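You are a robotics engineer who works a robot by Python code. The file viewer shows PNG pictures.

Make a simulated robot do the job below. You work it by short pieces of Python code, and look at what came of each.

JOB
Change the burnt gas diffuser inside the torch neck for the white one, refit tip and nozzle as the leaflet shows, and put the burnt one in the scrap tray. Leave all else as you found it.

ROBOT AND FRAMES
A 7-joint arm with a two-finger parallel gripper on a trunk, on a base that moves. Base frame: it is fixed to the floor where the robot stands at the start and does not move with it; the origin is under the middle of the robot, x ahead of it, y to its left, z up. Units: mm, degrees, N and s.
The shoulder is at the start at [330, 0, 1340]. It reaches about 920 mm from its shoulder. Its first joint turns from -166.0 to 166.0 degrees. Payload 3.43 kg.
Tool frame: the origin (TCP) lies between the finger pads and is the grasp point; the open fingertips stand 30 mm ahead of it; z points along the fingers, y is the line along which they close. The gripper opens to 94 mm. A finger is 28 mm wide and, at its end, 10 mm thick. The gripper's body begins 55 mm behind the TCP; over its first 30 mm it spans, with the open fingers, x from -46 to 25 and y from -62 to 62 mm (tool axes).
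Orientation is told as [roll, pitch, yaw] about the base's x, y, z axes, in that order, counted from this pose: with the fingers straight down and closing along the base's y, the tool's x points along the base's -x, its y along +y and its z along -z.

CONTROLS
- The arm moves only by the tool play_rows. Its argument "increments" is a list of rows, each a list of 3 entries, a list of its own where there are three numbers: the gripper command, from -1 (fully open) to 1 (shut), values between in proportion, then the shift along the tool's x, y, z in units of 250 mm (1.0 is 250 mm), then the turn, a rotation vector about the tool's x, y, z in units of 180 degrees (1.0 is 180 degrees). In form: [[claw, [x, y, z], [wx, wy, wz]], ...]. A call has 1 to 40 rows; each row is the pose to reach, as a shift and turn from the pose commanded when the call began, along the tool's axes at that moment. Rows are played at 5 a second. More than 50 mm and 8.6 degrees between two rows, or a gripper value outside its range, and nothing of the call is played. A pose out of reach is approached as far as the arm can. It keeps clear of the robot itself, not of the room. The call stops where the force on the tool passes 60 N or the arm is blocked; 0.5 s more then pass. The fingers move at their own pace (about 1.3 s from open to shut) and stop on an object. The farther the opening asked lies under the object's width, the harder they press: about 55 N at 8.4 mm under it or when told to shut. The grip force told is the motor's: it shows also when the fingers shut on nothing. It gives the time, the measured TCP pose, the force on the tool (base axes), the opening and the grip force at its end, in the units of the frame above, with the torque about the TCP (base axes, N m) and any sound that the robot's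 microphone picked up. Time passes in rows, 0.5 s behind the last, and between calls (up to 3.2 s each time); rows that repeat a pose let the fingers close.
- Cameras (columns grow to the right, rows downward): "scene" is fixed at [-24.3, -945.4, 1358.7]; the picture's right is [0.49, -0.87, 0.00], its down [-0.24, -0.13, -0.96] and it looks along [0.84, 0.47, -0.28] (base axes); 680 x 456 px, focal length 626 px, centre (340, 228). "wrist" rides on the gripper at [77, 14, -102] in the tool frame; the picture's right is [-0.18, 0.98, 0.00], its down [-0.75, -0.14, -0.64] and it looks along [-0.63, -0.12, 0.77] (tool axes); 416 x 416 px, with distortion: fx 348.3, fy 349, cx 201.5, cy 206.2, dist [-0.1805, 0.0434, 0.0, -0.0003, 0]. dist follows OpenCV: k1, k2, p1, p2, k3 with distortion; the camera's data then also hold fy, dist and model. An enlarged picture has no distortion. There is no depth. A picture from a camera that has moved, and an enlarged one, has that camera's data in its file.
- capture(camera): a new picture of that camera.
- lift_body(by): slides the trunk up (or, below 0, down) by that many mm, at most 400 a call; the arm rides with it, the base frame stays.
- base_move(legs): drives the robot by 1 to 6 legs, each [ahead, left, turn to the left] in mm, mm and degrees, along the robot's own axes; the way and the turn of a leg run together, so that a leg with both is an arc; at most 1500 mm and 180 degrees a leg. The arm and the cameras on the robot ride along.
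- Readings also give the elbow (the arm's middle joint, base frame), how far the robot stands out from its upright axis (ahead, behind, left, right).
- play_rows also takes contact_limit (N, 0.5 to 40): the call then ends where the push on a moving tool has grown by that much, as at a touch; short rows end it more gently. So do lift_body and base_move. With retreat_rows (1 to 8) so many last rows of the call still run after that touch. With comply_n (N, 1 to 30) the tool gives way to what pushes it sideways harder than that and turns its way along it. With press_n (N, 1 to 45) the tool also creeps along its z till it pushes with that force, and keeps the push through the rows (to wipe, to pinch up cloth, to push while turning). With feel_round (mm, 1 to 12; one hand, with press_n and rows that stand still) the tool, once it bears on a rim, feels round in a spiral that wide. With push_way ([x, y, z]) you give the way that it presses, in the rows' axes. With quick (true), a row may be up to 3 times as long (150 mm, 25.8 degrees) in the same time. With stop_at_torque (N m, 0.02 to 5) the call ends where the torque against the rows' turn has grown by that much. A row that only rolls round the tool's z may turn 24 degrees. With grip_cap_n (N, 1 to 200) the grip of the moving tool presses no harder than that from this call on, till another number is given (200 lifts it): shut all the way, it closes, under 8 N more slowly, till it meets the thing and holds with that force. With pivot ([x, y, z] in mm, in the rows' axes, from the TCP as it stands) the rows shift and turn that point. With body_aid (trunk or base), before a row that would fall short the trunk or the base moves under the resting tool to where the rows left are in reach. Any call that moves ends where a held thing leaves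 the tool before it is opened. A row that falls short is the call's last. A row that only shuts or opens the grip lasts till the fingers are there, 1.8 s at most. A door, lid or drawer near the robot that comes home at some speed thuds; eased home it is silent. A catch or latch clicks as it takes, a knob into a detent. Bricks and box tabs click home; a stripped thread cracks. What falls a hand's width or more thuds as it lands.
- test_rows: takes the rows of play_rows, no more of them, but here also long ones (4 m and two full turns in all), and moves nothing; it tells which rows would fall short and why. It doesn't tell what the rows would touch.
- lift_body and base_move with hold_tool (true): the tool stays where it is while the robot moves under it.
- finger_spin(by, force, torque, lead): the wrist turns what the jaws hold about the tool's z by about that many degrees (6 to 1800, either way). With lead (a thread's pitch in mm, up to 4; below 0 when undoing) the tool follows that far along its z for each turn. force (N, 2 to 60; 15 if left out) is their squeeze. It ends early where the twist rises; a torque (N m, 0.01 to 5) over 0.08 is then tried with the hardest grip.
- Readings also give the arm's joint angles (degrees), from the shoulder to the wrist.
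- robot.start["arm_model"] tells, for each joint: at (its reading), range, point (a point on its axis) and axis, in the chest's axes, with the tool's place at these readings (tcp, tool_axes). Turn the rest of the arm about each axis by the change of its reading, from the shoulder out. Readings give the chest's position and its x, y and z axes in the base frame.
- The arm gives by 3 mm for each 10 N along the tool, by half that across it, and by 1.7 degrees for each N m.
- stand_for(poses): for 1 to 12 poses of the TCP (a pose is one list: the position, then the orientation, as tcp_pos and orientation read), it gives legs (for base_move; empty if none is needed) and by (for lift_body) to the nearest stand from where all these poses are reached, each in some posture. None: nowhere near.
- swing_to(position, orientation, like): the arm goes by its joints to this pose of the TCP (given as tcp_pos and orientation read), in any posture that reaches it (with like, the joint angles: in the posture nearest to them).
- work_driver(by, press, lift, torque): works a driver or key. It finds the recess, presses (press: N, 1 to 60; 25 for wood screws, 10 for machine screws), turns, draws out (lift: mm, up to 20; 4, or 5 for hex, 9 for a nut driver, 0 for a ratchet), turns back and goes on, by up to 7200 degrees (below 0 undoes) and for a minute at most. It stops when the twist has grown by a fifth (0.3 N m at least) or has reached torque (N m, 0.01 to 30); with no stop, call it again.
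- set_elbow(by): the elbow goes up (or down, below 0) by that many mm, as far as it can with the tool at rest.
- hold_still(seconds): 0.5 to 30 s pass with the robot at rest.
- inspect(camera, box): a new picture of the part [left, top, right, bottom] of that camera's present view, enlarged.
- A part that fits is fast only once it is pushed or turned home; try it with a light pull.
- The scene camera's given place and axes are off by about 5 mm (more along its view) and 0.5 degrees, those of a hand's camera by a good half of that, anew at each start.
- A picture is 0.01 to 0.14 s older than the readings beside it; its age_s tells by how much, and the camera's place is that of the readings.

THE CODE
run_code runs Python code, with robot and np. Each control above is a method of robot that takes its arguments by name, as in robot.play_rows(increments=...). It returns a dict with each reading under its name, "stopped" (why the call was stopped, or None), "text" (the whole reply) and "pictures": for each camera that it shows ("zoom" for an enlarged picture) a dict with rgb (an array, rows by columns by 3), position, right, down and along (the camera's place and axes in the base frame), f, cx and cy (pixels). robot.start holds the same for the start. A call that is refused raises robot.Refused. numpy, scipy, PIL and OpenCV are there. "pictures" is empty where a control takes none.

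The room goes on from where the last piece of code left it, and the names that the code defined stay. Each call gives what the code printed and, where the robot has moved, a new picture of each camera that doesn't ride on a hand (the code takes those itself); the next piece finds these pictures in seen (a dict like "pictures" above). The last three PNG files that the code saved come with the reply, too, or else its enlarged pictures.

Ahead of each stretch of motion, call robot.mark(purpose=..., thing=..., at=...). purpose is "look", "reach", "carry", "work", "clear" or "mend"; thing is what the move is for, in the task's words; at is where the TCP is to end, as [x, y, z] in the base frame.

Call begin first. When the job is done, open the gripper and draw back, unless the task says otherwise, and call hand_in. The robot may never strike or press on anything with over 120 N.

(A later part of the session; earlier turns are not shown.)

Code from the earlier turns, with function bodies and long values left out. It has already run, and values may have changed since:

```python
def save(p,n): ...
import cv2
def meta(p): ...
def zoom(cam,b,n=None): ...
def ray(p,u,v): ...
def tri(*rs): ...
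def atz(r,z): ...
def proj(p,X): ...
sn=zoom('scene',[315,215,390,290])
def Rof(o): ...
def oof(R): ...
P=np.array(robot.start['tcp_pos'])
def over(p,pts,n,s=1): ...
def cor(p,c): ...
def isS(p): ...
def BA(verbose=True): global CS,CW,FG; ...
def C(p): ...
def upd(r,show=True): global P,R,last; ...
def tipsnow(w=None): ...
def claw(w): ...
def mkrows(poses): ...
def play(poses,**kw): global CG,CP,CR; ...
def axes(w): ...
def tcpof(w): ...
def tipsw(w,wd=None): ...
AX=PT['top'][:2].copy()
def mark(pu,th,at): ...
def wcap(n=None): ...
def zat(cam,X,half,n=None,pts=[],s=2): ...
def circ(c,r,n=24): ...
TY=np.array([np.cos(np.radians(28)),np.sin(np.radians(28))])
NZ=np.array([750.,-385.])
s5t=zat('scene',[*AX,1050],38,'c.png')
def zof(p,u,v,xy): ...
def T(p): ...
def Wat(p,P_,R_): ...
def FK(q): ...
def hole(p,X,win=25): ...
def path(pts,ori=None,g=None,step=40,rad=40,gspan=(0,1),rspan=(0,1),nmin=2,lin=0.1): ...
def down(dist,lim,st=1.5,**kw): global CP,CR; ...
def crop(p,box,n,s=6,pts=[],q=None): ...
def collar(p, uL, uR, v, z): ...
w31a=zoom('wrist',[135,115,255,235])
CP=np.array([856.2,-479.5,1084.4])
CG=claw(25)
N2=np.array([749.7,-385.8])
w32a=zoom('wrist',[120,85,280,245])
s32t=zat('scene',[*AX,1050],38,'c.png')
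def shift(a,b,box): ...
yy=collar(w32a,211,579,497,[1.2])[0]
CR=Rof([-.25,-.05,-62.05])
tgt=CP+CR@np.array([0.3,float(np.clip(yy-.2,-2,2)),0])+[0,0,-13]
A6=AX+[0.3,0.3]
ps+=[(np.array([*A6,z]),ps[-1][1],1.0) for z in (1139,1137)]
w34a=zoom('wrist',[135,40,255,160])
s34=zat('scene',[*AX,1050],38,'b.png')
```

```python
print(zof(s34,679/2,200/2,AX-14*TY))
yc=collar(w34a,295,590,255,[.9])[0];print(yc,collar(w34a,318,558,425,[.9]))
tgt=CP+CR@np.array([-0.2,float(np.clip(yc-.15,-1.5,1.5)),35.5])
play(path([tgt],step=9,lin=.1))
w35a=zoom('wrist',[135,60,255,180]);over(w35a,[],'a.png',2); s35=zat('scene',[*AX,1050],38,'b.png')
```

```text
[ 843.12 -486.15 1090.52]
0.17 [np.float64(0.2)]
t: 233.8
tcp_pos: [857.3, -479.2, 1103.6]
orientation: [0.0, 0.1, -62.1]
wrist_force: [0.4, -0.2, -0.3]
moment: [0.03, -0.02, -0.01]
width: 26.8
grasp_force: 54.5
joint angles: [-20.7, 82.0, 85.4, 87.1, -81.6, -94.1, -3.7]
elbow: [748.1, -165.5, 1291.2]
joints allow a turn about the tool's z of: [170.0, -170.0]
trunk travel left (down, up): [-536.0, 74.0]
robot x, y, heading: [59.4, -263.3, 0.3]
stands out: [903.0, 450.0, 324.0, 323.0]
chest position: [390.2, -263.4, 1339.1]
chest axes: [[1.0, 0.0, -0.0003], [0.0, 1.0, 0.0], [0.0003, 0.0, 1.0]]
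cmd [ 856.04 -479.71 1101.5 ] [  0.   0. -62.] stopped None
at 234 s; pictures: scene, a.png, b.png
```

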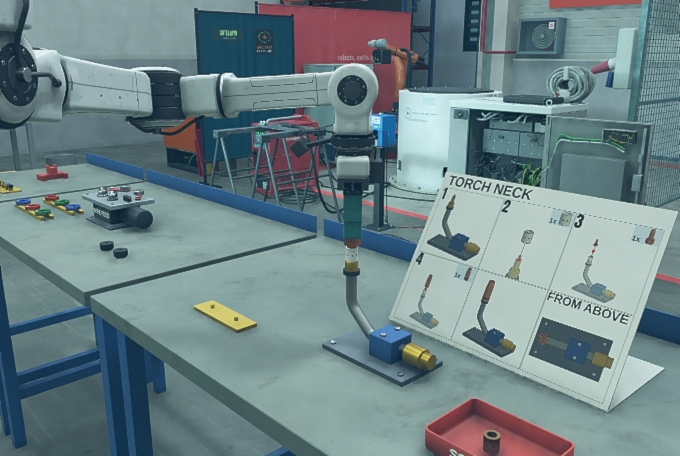

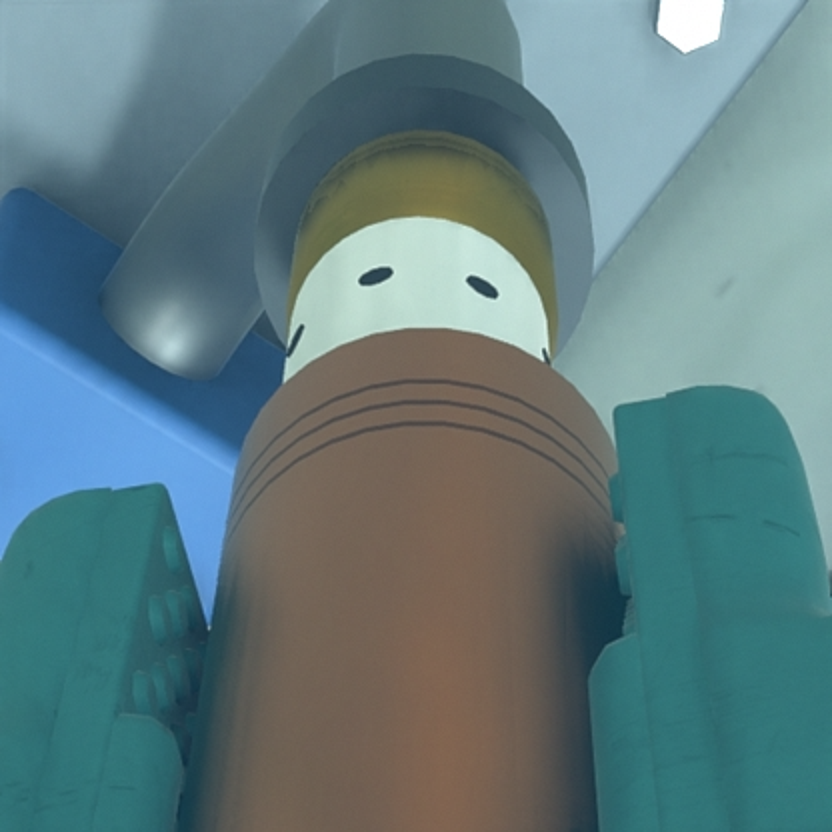

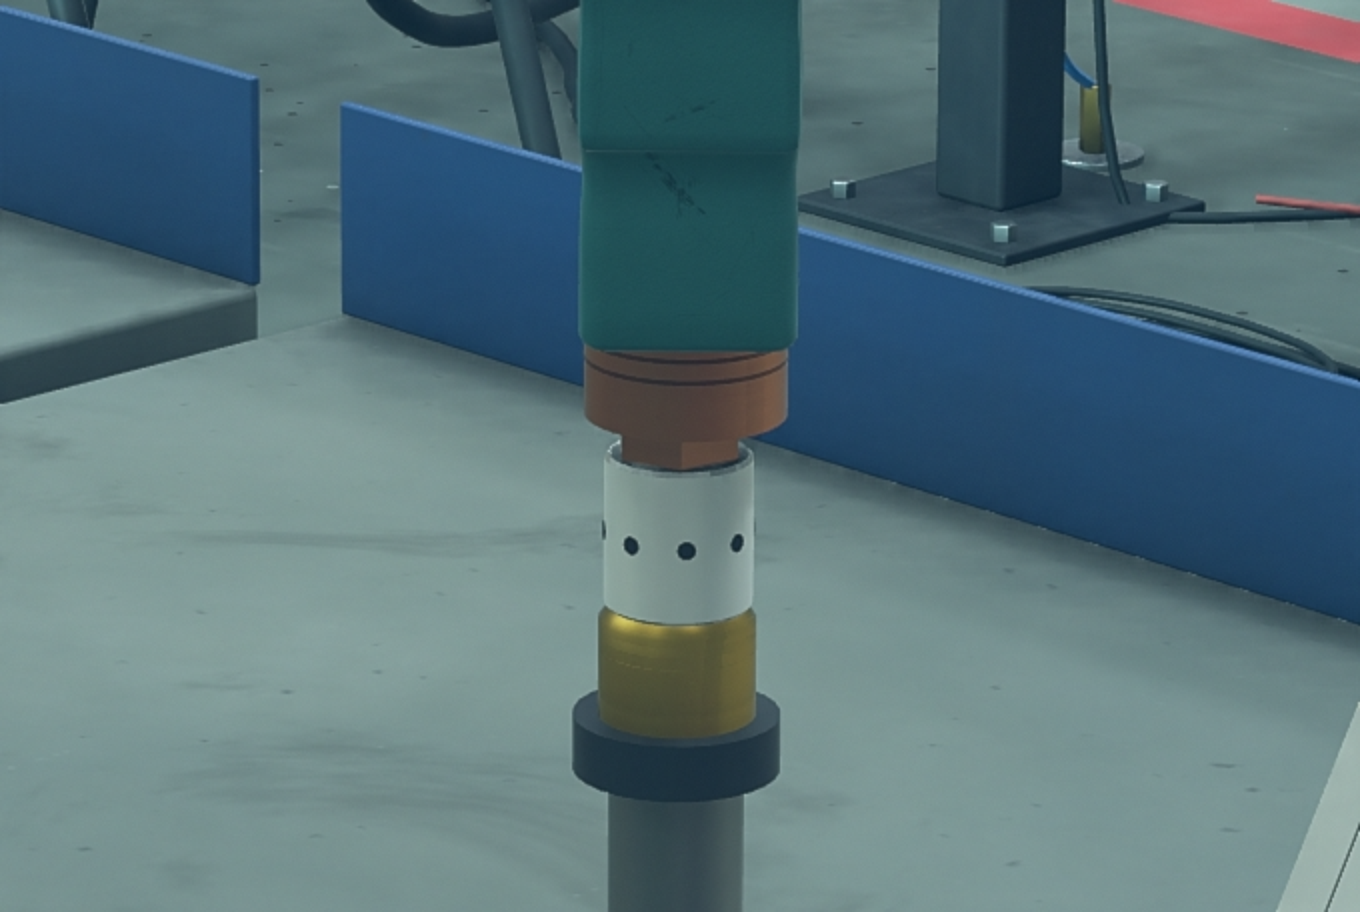

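```python
zb=zof(s35,686.5/2,442/2,AX-14*TY)[2];yc=collar(w35a,254,594,255,[1.9])[0];print(zb,yc)
p0=CP+CR@np.array([0.85,float(np.clip(0.85*(yc-.15),-1.2,1.2)),0]);r0=CR.copy();ZH=CP[2]-(zb-1012.6);print('home at cmd z',ZH)
r=play([(p0+[0,0,-dz],r0,CG) for dz in [1,2.5,4,5.5,7,10,14,18,22,25,27,29,31,33,35,37,39,41,42.5,44]],contact_limit=6)
if r['stopped']: CP=np.array([p0[0],p0[1],P[2]-1]);CR=r0
w36a=zoom('wrist',[135,60,255,180]);over(w36a,[],'a.png',2); s36=zat('scene',[*AX,1050],38,'b.png')
```

```text
1056.3708137157325 -0.81
home at cmd z 1057.7291862842676
t: 237.7
tcp_pos: [855.7, -478.3, 1067.5]
orientation: [0.5, -0.3, -62.1]
wrist_force: [0.8, 0.8, -5.3]
moment: [0.03, -0.11, 0.0]
width: 26.8
grasp_force: 55.0
joint angles: [-21.0, 79.3, 88.0, 87.1, -78.6, -91.2, -3.7]
elbow: [742.2, -166.3, 1272.6]
joints allow a turn about the tool's z of: [170.0, -170.0]
trunk travel left (down, up): [-536.0, 74.0]
robot x, y, heading: [59.4, -263.3, 0.3]
stands out: [900.0, 449.0, 324.0, 323.0]
chest position: [389.9, -264.0, 1341.1]
chest axes: [[1.0, 0.0001, -0.0004], [-0.0001, 1.0, 0.0], [0.0004, 0.0, 1.0]]
stopped in row 17: the force on the tool changed by as much as was asked; the commanded pose now lies on the row's line, as far along as the tool got
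cmd [ 854.92 -479.34 1057.5 ] [  0.   0. -62.] stopped stopped in row 17: the force on the tool changed by as much as was asked; the commanded pose now lies on the row's line, as far along as the tool got
at 238 s; pictures: scene, a.png, b.png
```

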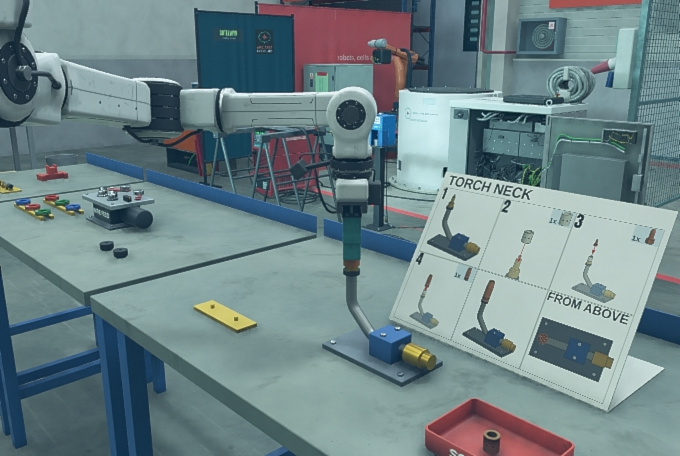

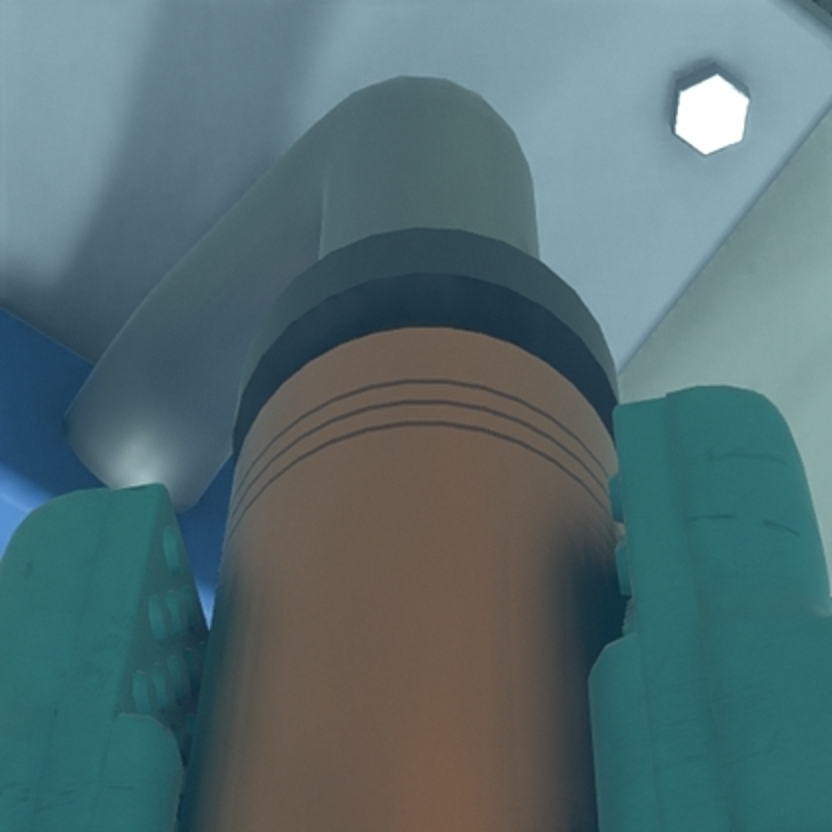

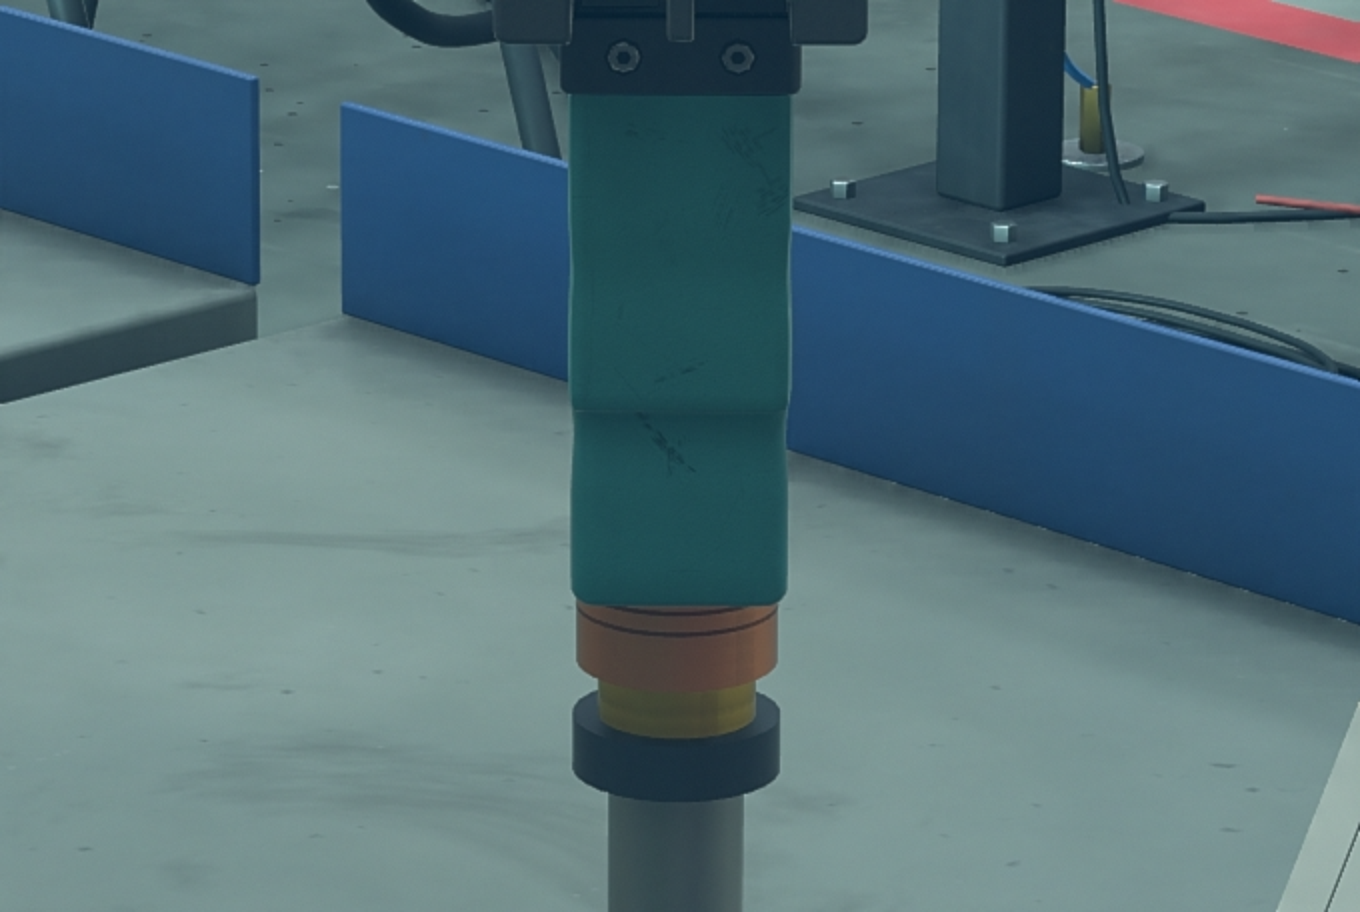

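```python
mark('work','nozzle',[*AX,1059.5])
play([(CP.copy(),CR,1.0)]*8,press_n=30)
w37a=zoom('wrist',[135,60,255,180]);over(w37a,[],'a.png',2); s37=zat('scene',[*AX,1050],38,'b.png')
```

```text
t: 239.4
tcp_pos: [856.1, -479.8, 1059.3]
orientation: [0.1, 0.0, -62.0]
wrist_force: [0.4, 5.8, 29.7]
mean force: [0.72, 3.97, 17.49]
moment: [0.05, 0.01, -0.04]
width: 26.8
grasp_force: 55.0
joint angles: [-20.8, 78.3, 88.2, 86.0, -78.1, -91.0, -2.9]
elbow: [742.4, -169.2, 1264.8]
joints allow a turn about the tool's z of: [170.0, -180.0]
trunk travel left (down, up): [-536.0, 74.0]
robot x, y, heading: [59.4, -263.3, 0.3]
stands out: [901.0, 451.0, 324.0, 323.0]
chest position: [387.9, -263.8, 1340.7]
chest axes: [[1.0, 0.0001, 0.0005], [-0.0001, 1.0, -0.0004], [-0.0005, 0.0004, 1.0]]
heard: snap
cmd [ 854.92 -479.34 1066.5 ] [  0.   0. -62.] stopped None
at 239 s; pictures: scene, a.png, b.png
```

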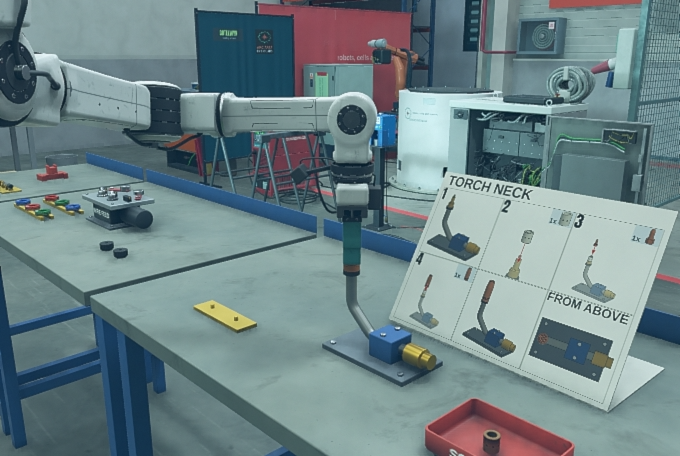

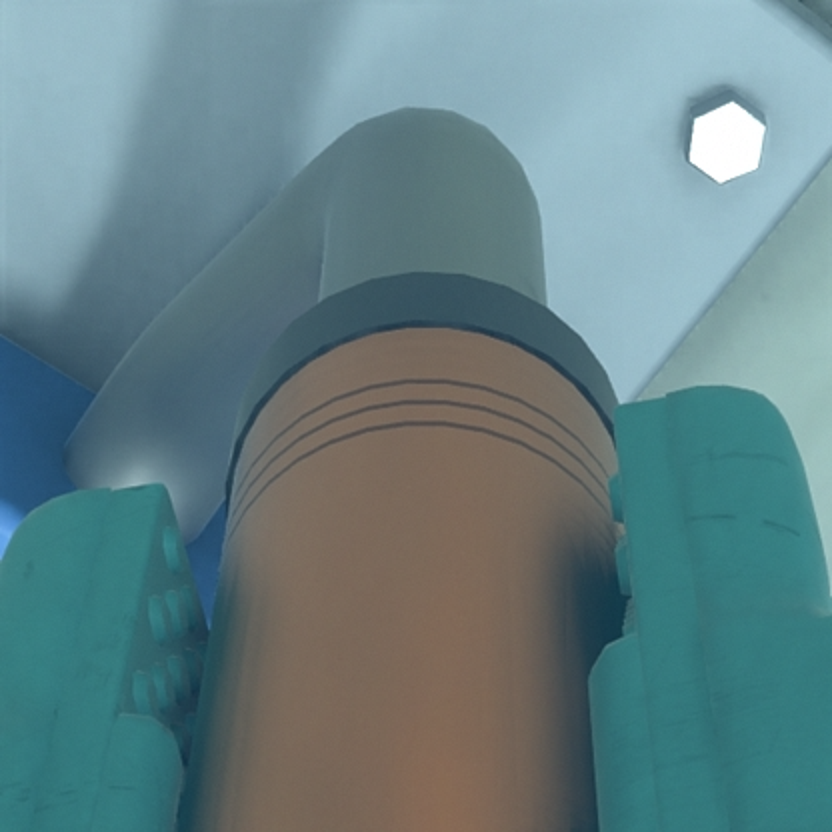

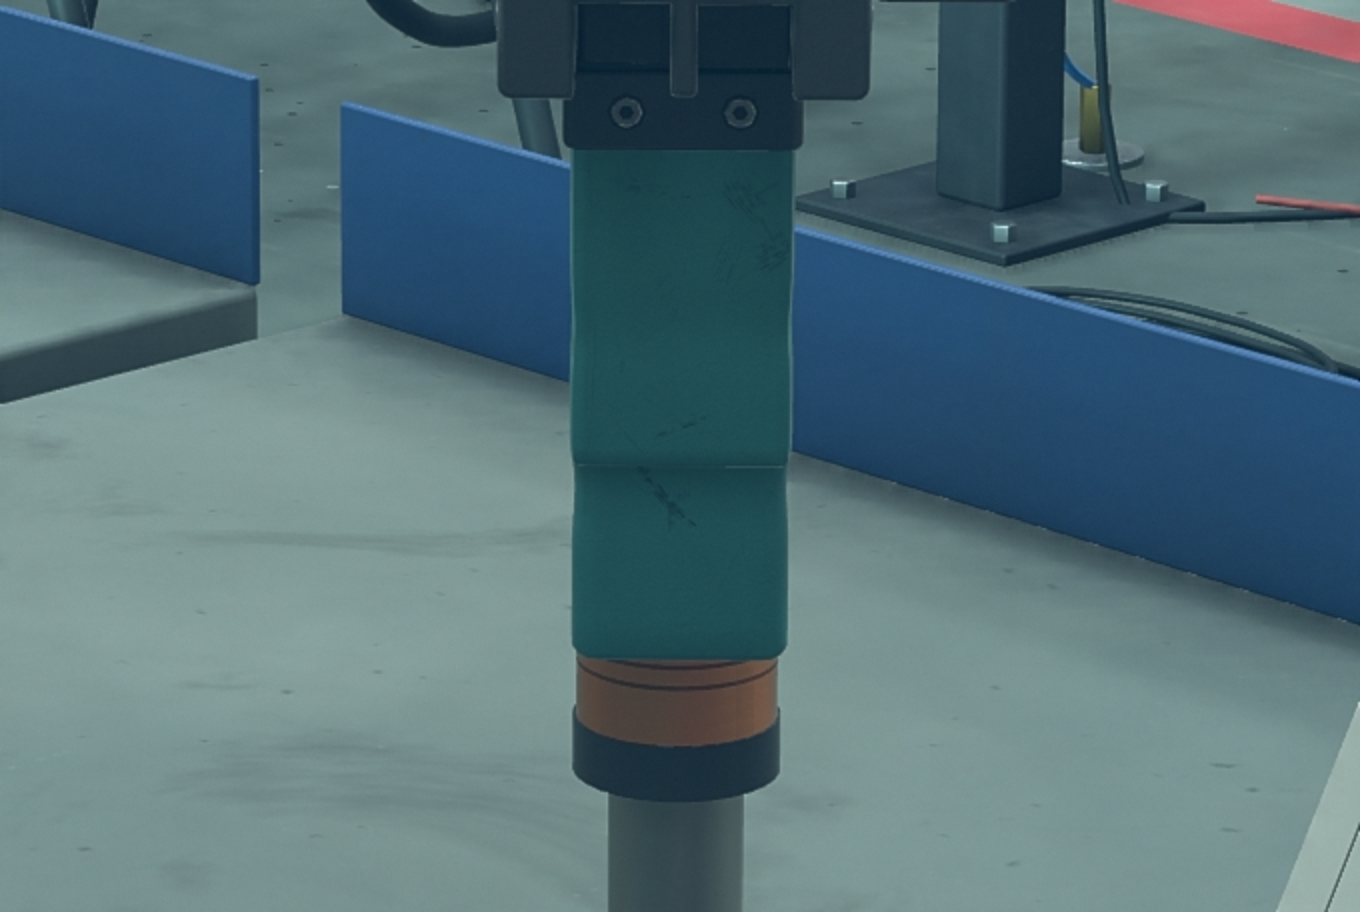

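```python
mark('work','nozzle',[*AX,1060])
p0=CP.copy()
play([(p0+[0,0,dz],CR,1.0) for dz in (3,6)])
f=last['wrist_force'][2];k=max((29.7-f)/6,2.5);d=float(np.clip((f+6)/k,0,6));print(f,k,d)
if d>0.3:
    p0=CP.copy();play([(p0+[0,0,dz],CR,1.0) for dz in (d/2,d,d)])
s38=zat('scene',[*AX,1050],38,'b.png');print(shift(s37,s38,[280,335,400,365]))
```

```text
t: 240.0
tcp_pos: [856.1, -479.8, 1059.3]
orientation: [0.1, 0.0, -62.0]
wrist_force: [0.0, 5.1, 12.8]
moment: [-0.07, -0.05, 0.02]
width: 26.8
grasp_force: 54.9
joint angles: [-20.9, 78.3, 88.1, 86.2, -78.1, -91.1, -3.0]
elbow: [742.4, -169.2, 1264.8]
joints allow a turn about the tool's z of: [170.0, -180.0]
trunk travel left (down, up): [-536.0, 74.0]
robot x, y, heading: [59.4, -263.3, 0.3]
stands out: [901.0, 450.0, 324.0, 323.0]
chest position: [389.7, -263.6, 1340.1]
chest axes: [[1.0, -0.0001, 0.0001], [0.0001, 1.0, -0.0002], [-0.0001, 0.0002, 1.0]]
cmd [ 856.1 -479.8 1065.3] [  0.1  -0.  -62. ] stopped None
12.8 2.8166666666666664 6.0
t: 240.7
tcp_pos: [856.1, -479.8, 1059.3]
orientation: [0.1, 0.0, -62.0]
wrist_force: [1.8, 2.5, 1.0]
moment: [0.03, -0.02, 0.0]
width: 26.8
grasp_force: 55.2
joint angles: [-20.9, 78.2, 88.0, 86.3, -78.0, -91.2, -3.0]
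elbow: [743.8, -172.1, 1268.1]
joints allow a turn about the tool's z of: [170.0, -180.0]
trunk travel left (down, up): [-536.0, 74.0]
robot x, y, heading: [59.4, -263.3, 0.3]
stands out: [901.0, 450.0, 324.0, 323.0]
chest position: [390.2, -263.8, 1340.0]
chest axes: [[1.0, -0.0001, -0.0003], [0.0001, 1.0, -0.0001], [0.0003, 0.0001, 1.0]]
cmd [ 856.1 -479.8 1071.3] [  0.1  -0.  -62. ] stopped None
(0.9995169869327235, array([ 0.02, -0.02], dtype=float32))
at 241 s; pictures: scene, b.png
```

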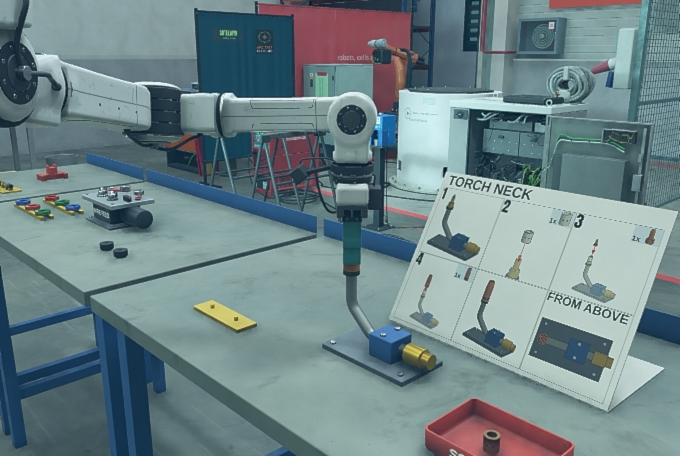

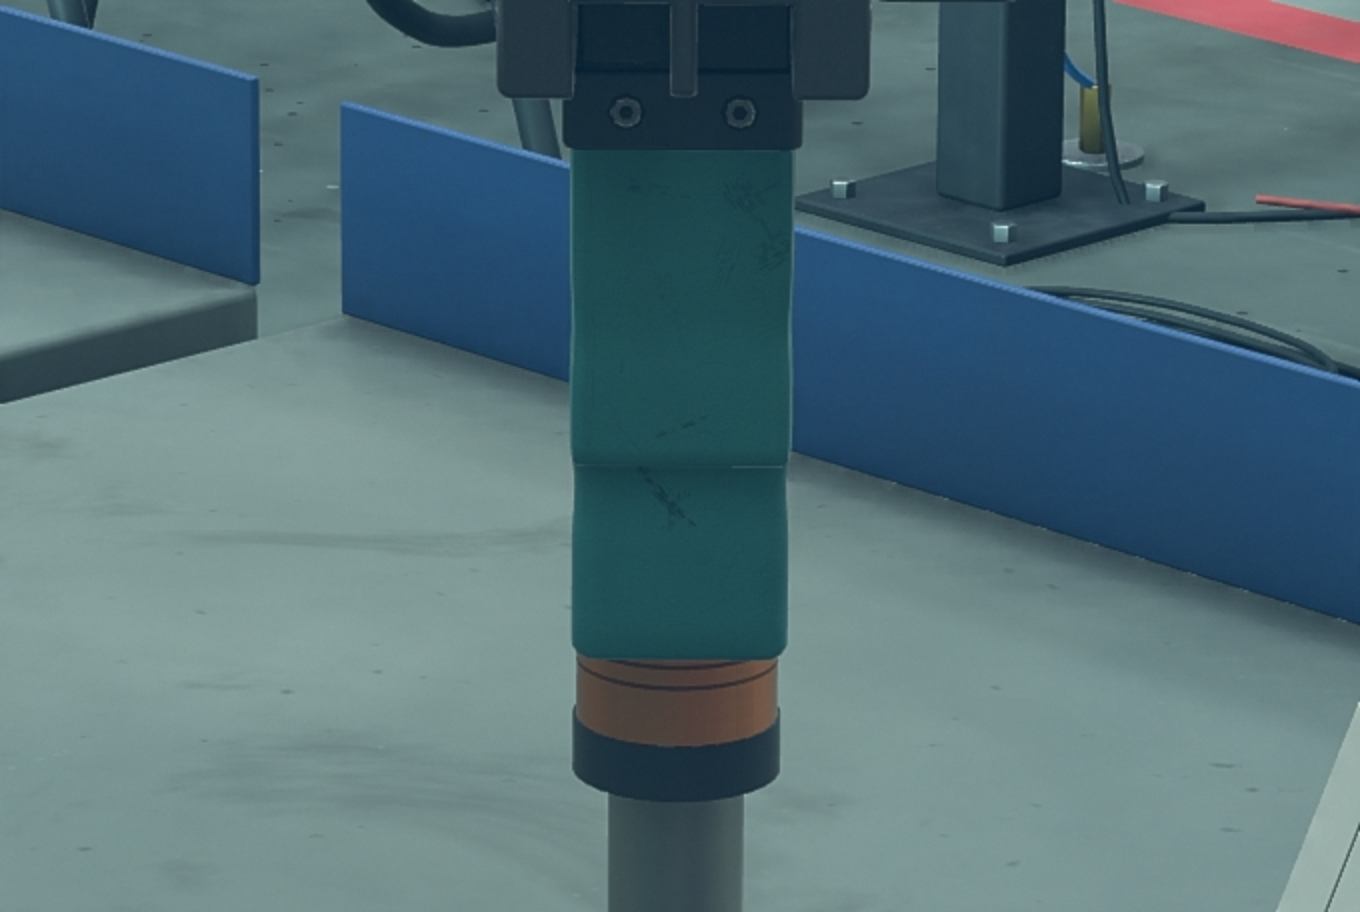

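```python
CP=np.array([855.8,-480.1,1059.0])
p0=CP.copy();play([(p0+[0,0,dz],CR,1.0) for dz in (1.5,3)])
s39=zat('scene',[*AX,1050],38,'b.png');print(shift(s37,s39,[280,335,400,365]))
```

```text
t: 241.4
tcp_pos: [855.9, -479.7, 1059.4]
orientation: [0.2, -0.1, -62.0]
wrist_force: [6.7, -0.2, -7.0]
moment: [-0.03, -0.19, -0.03]
width: 26.8
grasp_force: 54.8
joint angles: [-21.0, 78.2, 88.0, 86.6, -77.9, -91.1, -3.2]
elbow: [743.8, -172.1, 1268.1]
joints allow a turn about the tool's z of: [170.0, -180.0]
trunk travel left (down, up): [-536.0, 74.0]
robot x, y, heading: [59.4, -263.4, 0.3]
stands out: [901.0, 449.0, 324.0, 323.0]
chest position: [390.2, -264.3, 1340.5]
chest axes: [[1.0, -0.0001, -0.0006], [0.0001, 1.0, 0.0], [0.0006, 0.0, 1.0]]
cmd [ 855.8 -480.1 1062. ] [  0.1  -0.  -62. ] stopped None
(0.9995081573957381, array([-0.  , -0.03], dtype=float32))
at 241 s; pictures: scene, b.png
```

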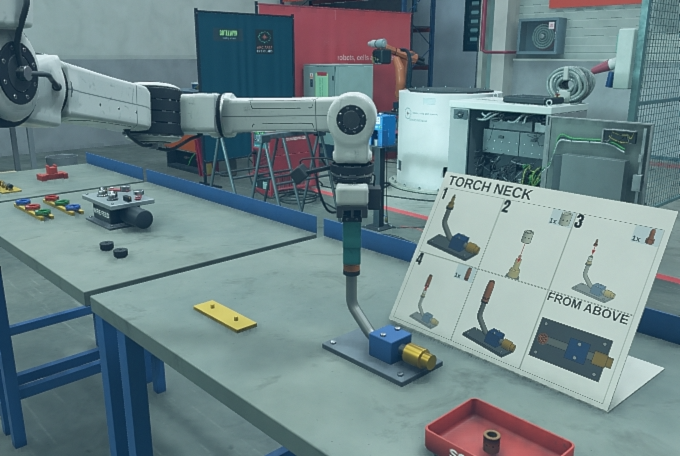

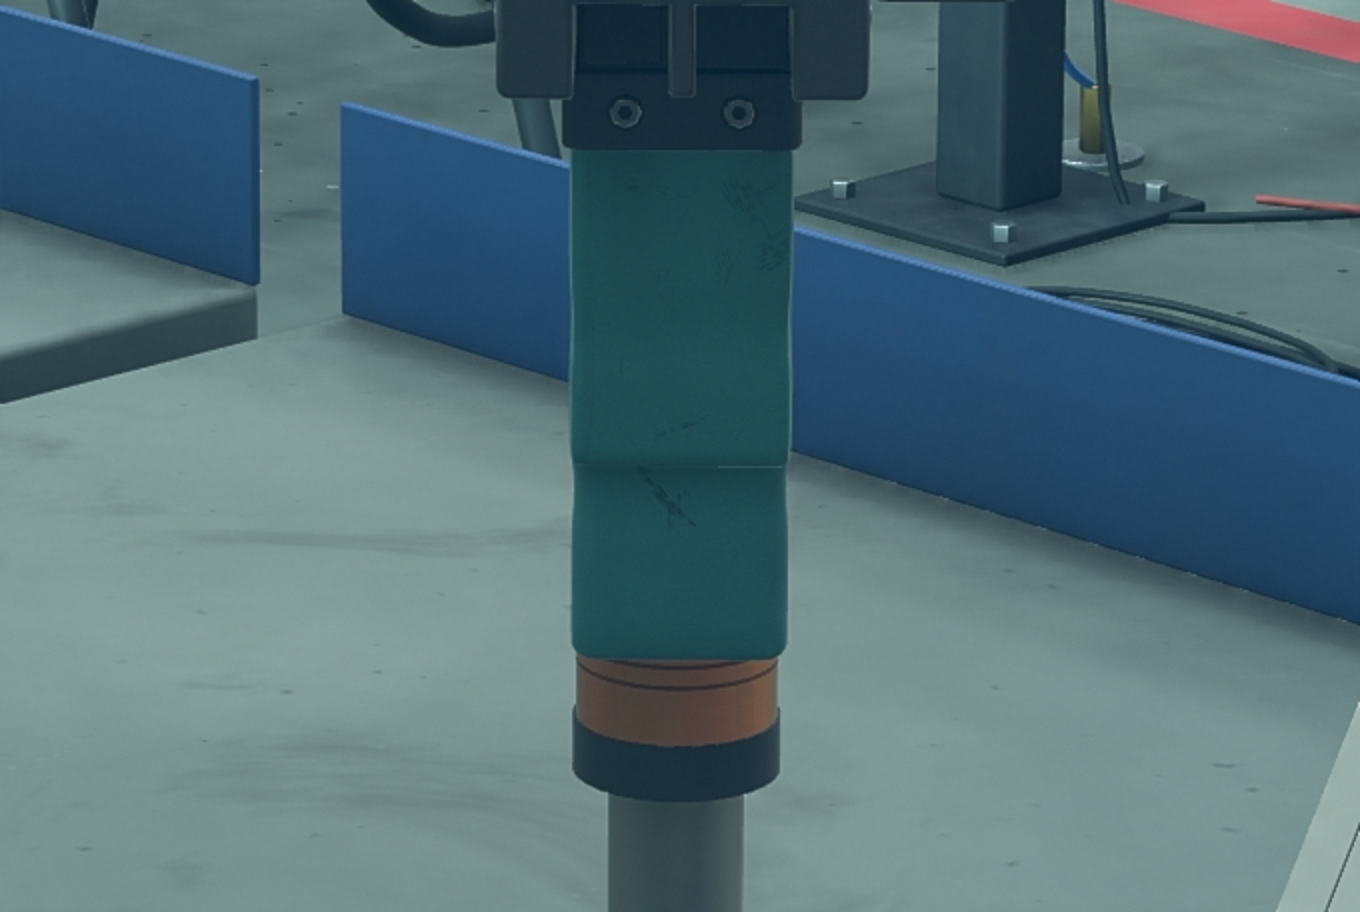

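```python
mark('clear','nozzle',[740,-450,1230])
play([(CP.copy(),CR,claw(50))])
play(path([[CP[0],CP[1],1200],[740,-450,1230]],g=-1.0,step=36,rad=60,gspan=(0,.6)))
sE=zoom('scene',[315,215,390,290]);over(sE,[],'a.png',2);print('nozzle shift px',shift(sn,sE,[270,40,400,380]))
wE=wcap('b.png');t_=zoom('scene',[170,200,680,456],'c.png')
```

```text
t: 243.0
tcp_pos: [855.6, -479.2, 1061.8]
orientation: [0.3, -0.1, -62.0]
wrist_force: [-0.3, 0.2, 0.5]
mean force: [-0.3, 0.38, -1.12]
moment: [-0.03, 0.05, -0.03]
width: 50.1
grasp_force: 0.1
joint angles: [-21.1, 78.2, 87.9, 86.7, -77.8, -91.2, -3.3]
elbow: [740.1, -167.3, 1267.6]
joints allow a turn about the tool's z of: [170.0, -180.0]
trunk travel left (down, up): [-536.0, 74.0]
robot x, y, heading: [59.4, -263.3, 0.3]
stands out: [900.0, 450.0, 324.0, 323.0]
chest position: [389.7, -264.2, 1340.8]
chest axes: [[1.0, 0.0, -0.0002], [0.0, 1.0, 0.0], [0.0002, 0.0, 1.0]]
cmd [ 855.8 -480.1 1062. ] [  0.1  -0.  -62. ] stopped None
t: 245.5
tcp_pos: [739.7, -450.4, 1229.4]
orientation: [0.2, -0.1, -61.9]
wrist_force: [0.1, -0.4, -0.1]
moment: [-0.03, 0.01, -0.01]
width: 94.1
grasp_force: 0.0
joint angles: [-28.1, 96.1, 79.8, 110.9, -99.2, -97.3, -22.0]
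elbow: [731.8, -123.0, 1387.8]
joints allow a turn about the tool's z of: [190.0, -150.0]
trunk travel left (down, up): [-536.0, 74.0]
robot x, y, heading: [59.4, -263.3, 0.3]
stands out: [784.0, 450.0, 324.0, 323.0]
chest position: [389.7, -264.2, 1340.7]
chest axes: [[1.0, 0.0, -0.0002], [0.0, 1.0, 0.0], [0.0002, 0.0, 1.0]]
cmd [ 740. -450. 1230.] [  0.1  -0.  -62. ] stopped None
nozzle shift px (0.9984961731802384, array([-0.28,  0.22], dtype=float32))
tcp by cam [ 737.3  -450.2  1229.72] [  0.09  -0.01 -61.86]
at 245 s; pictures: scene, a.png, b.png, c.png
```

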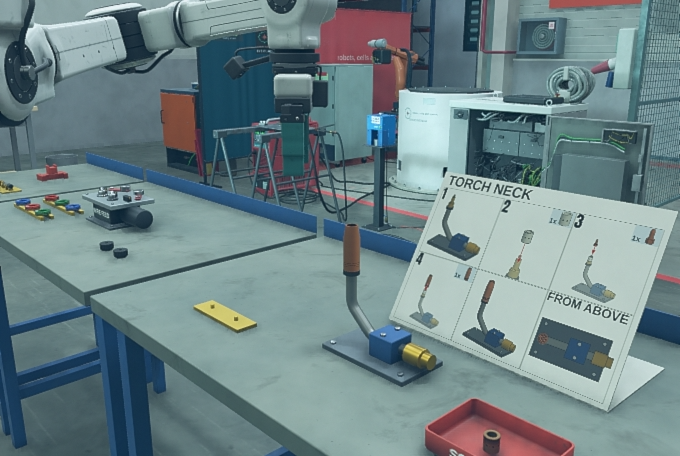

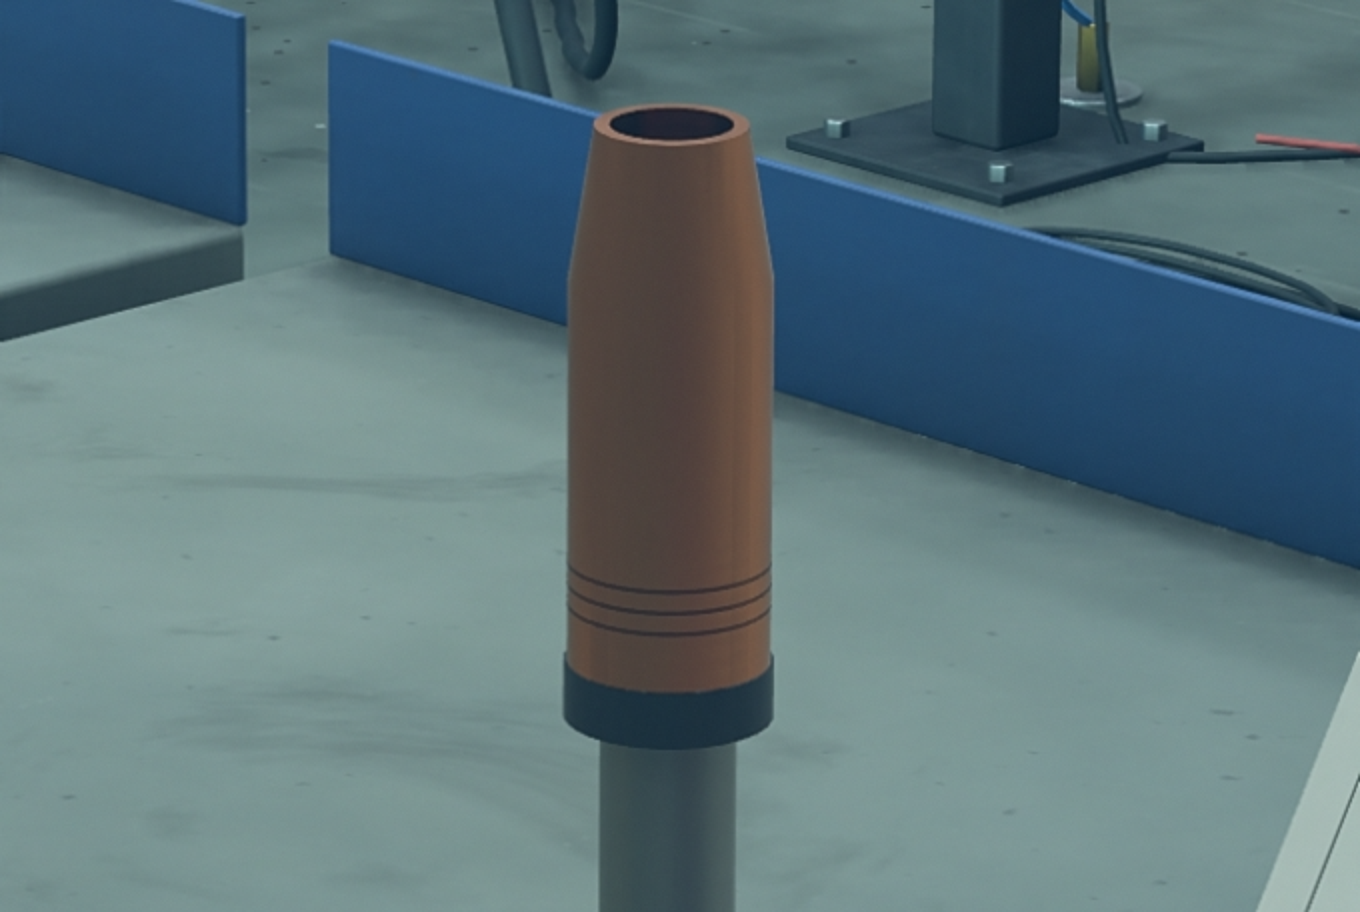

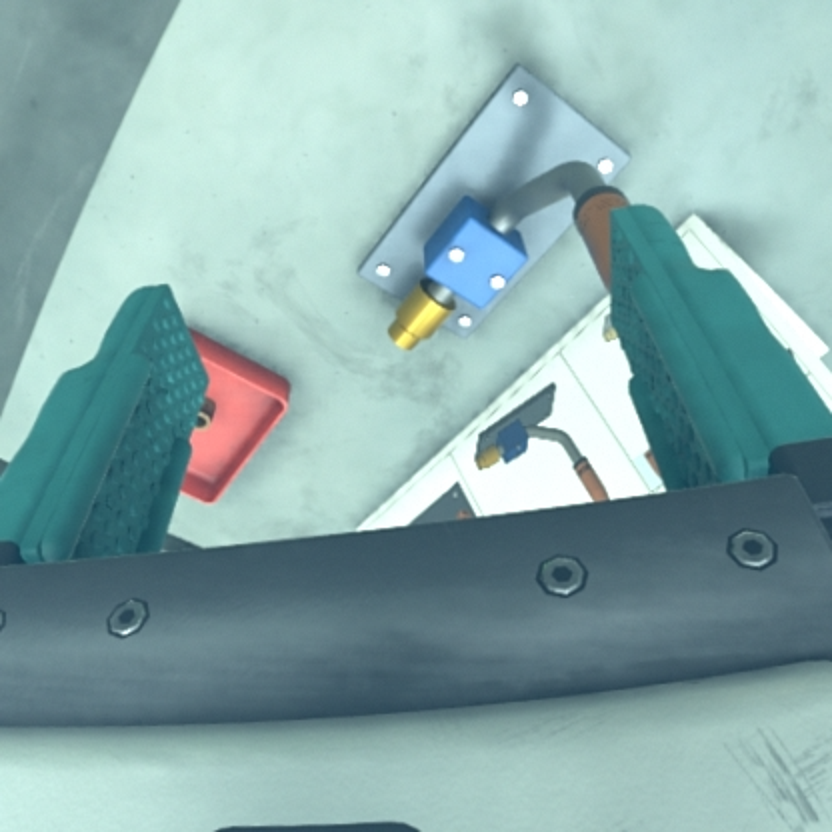

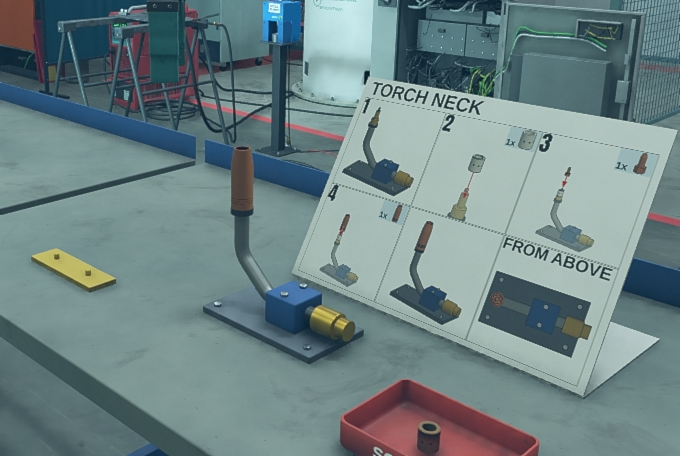

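Request:
hand_in()

```text
Handed in.
```

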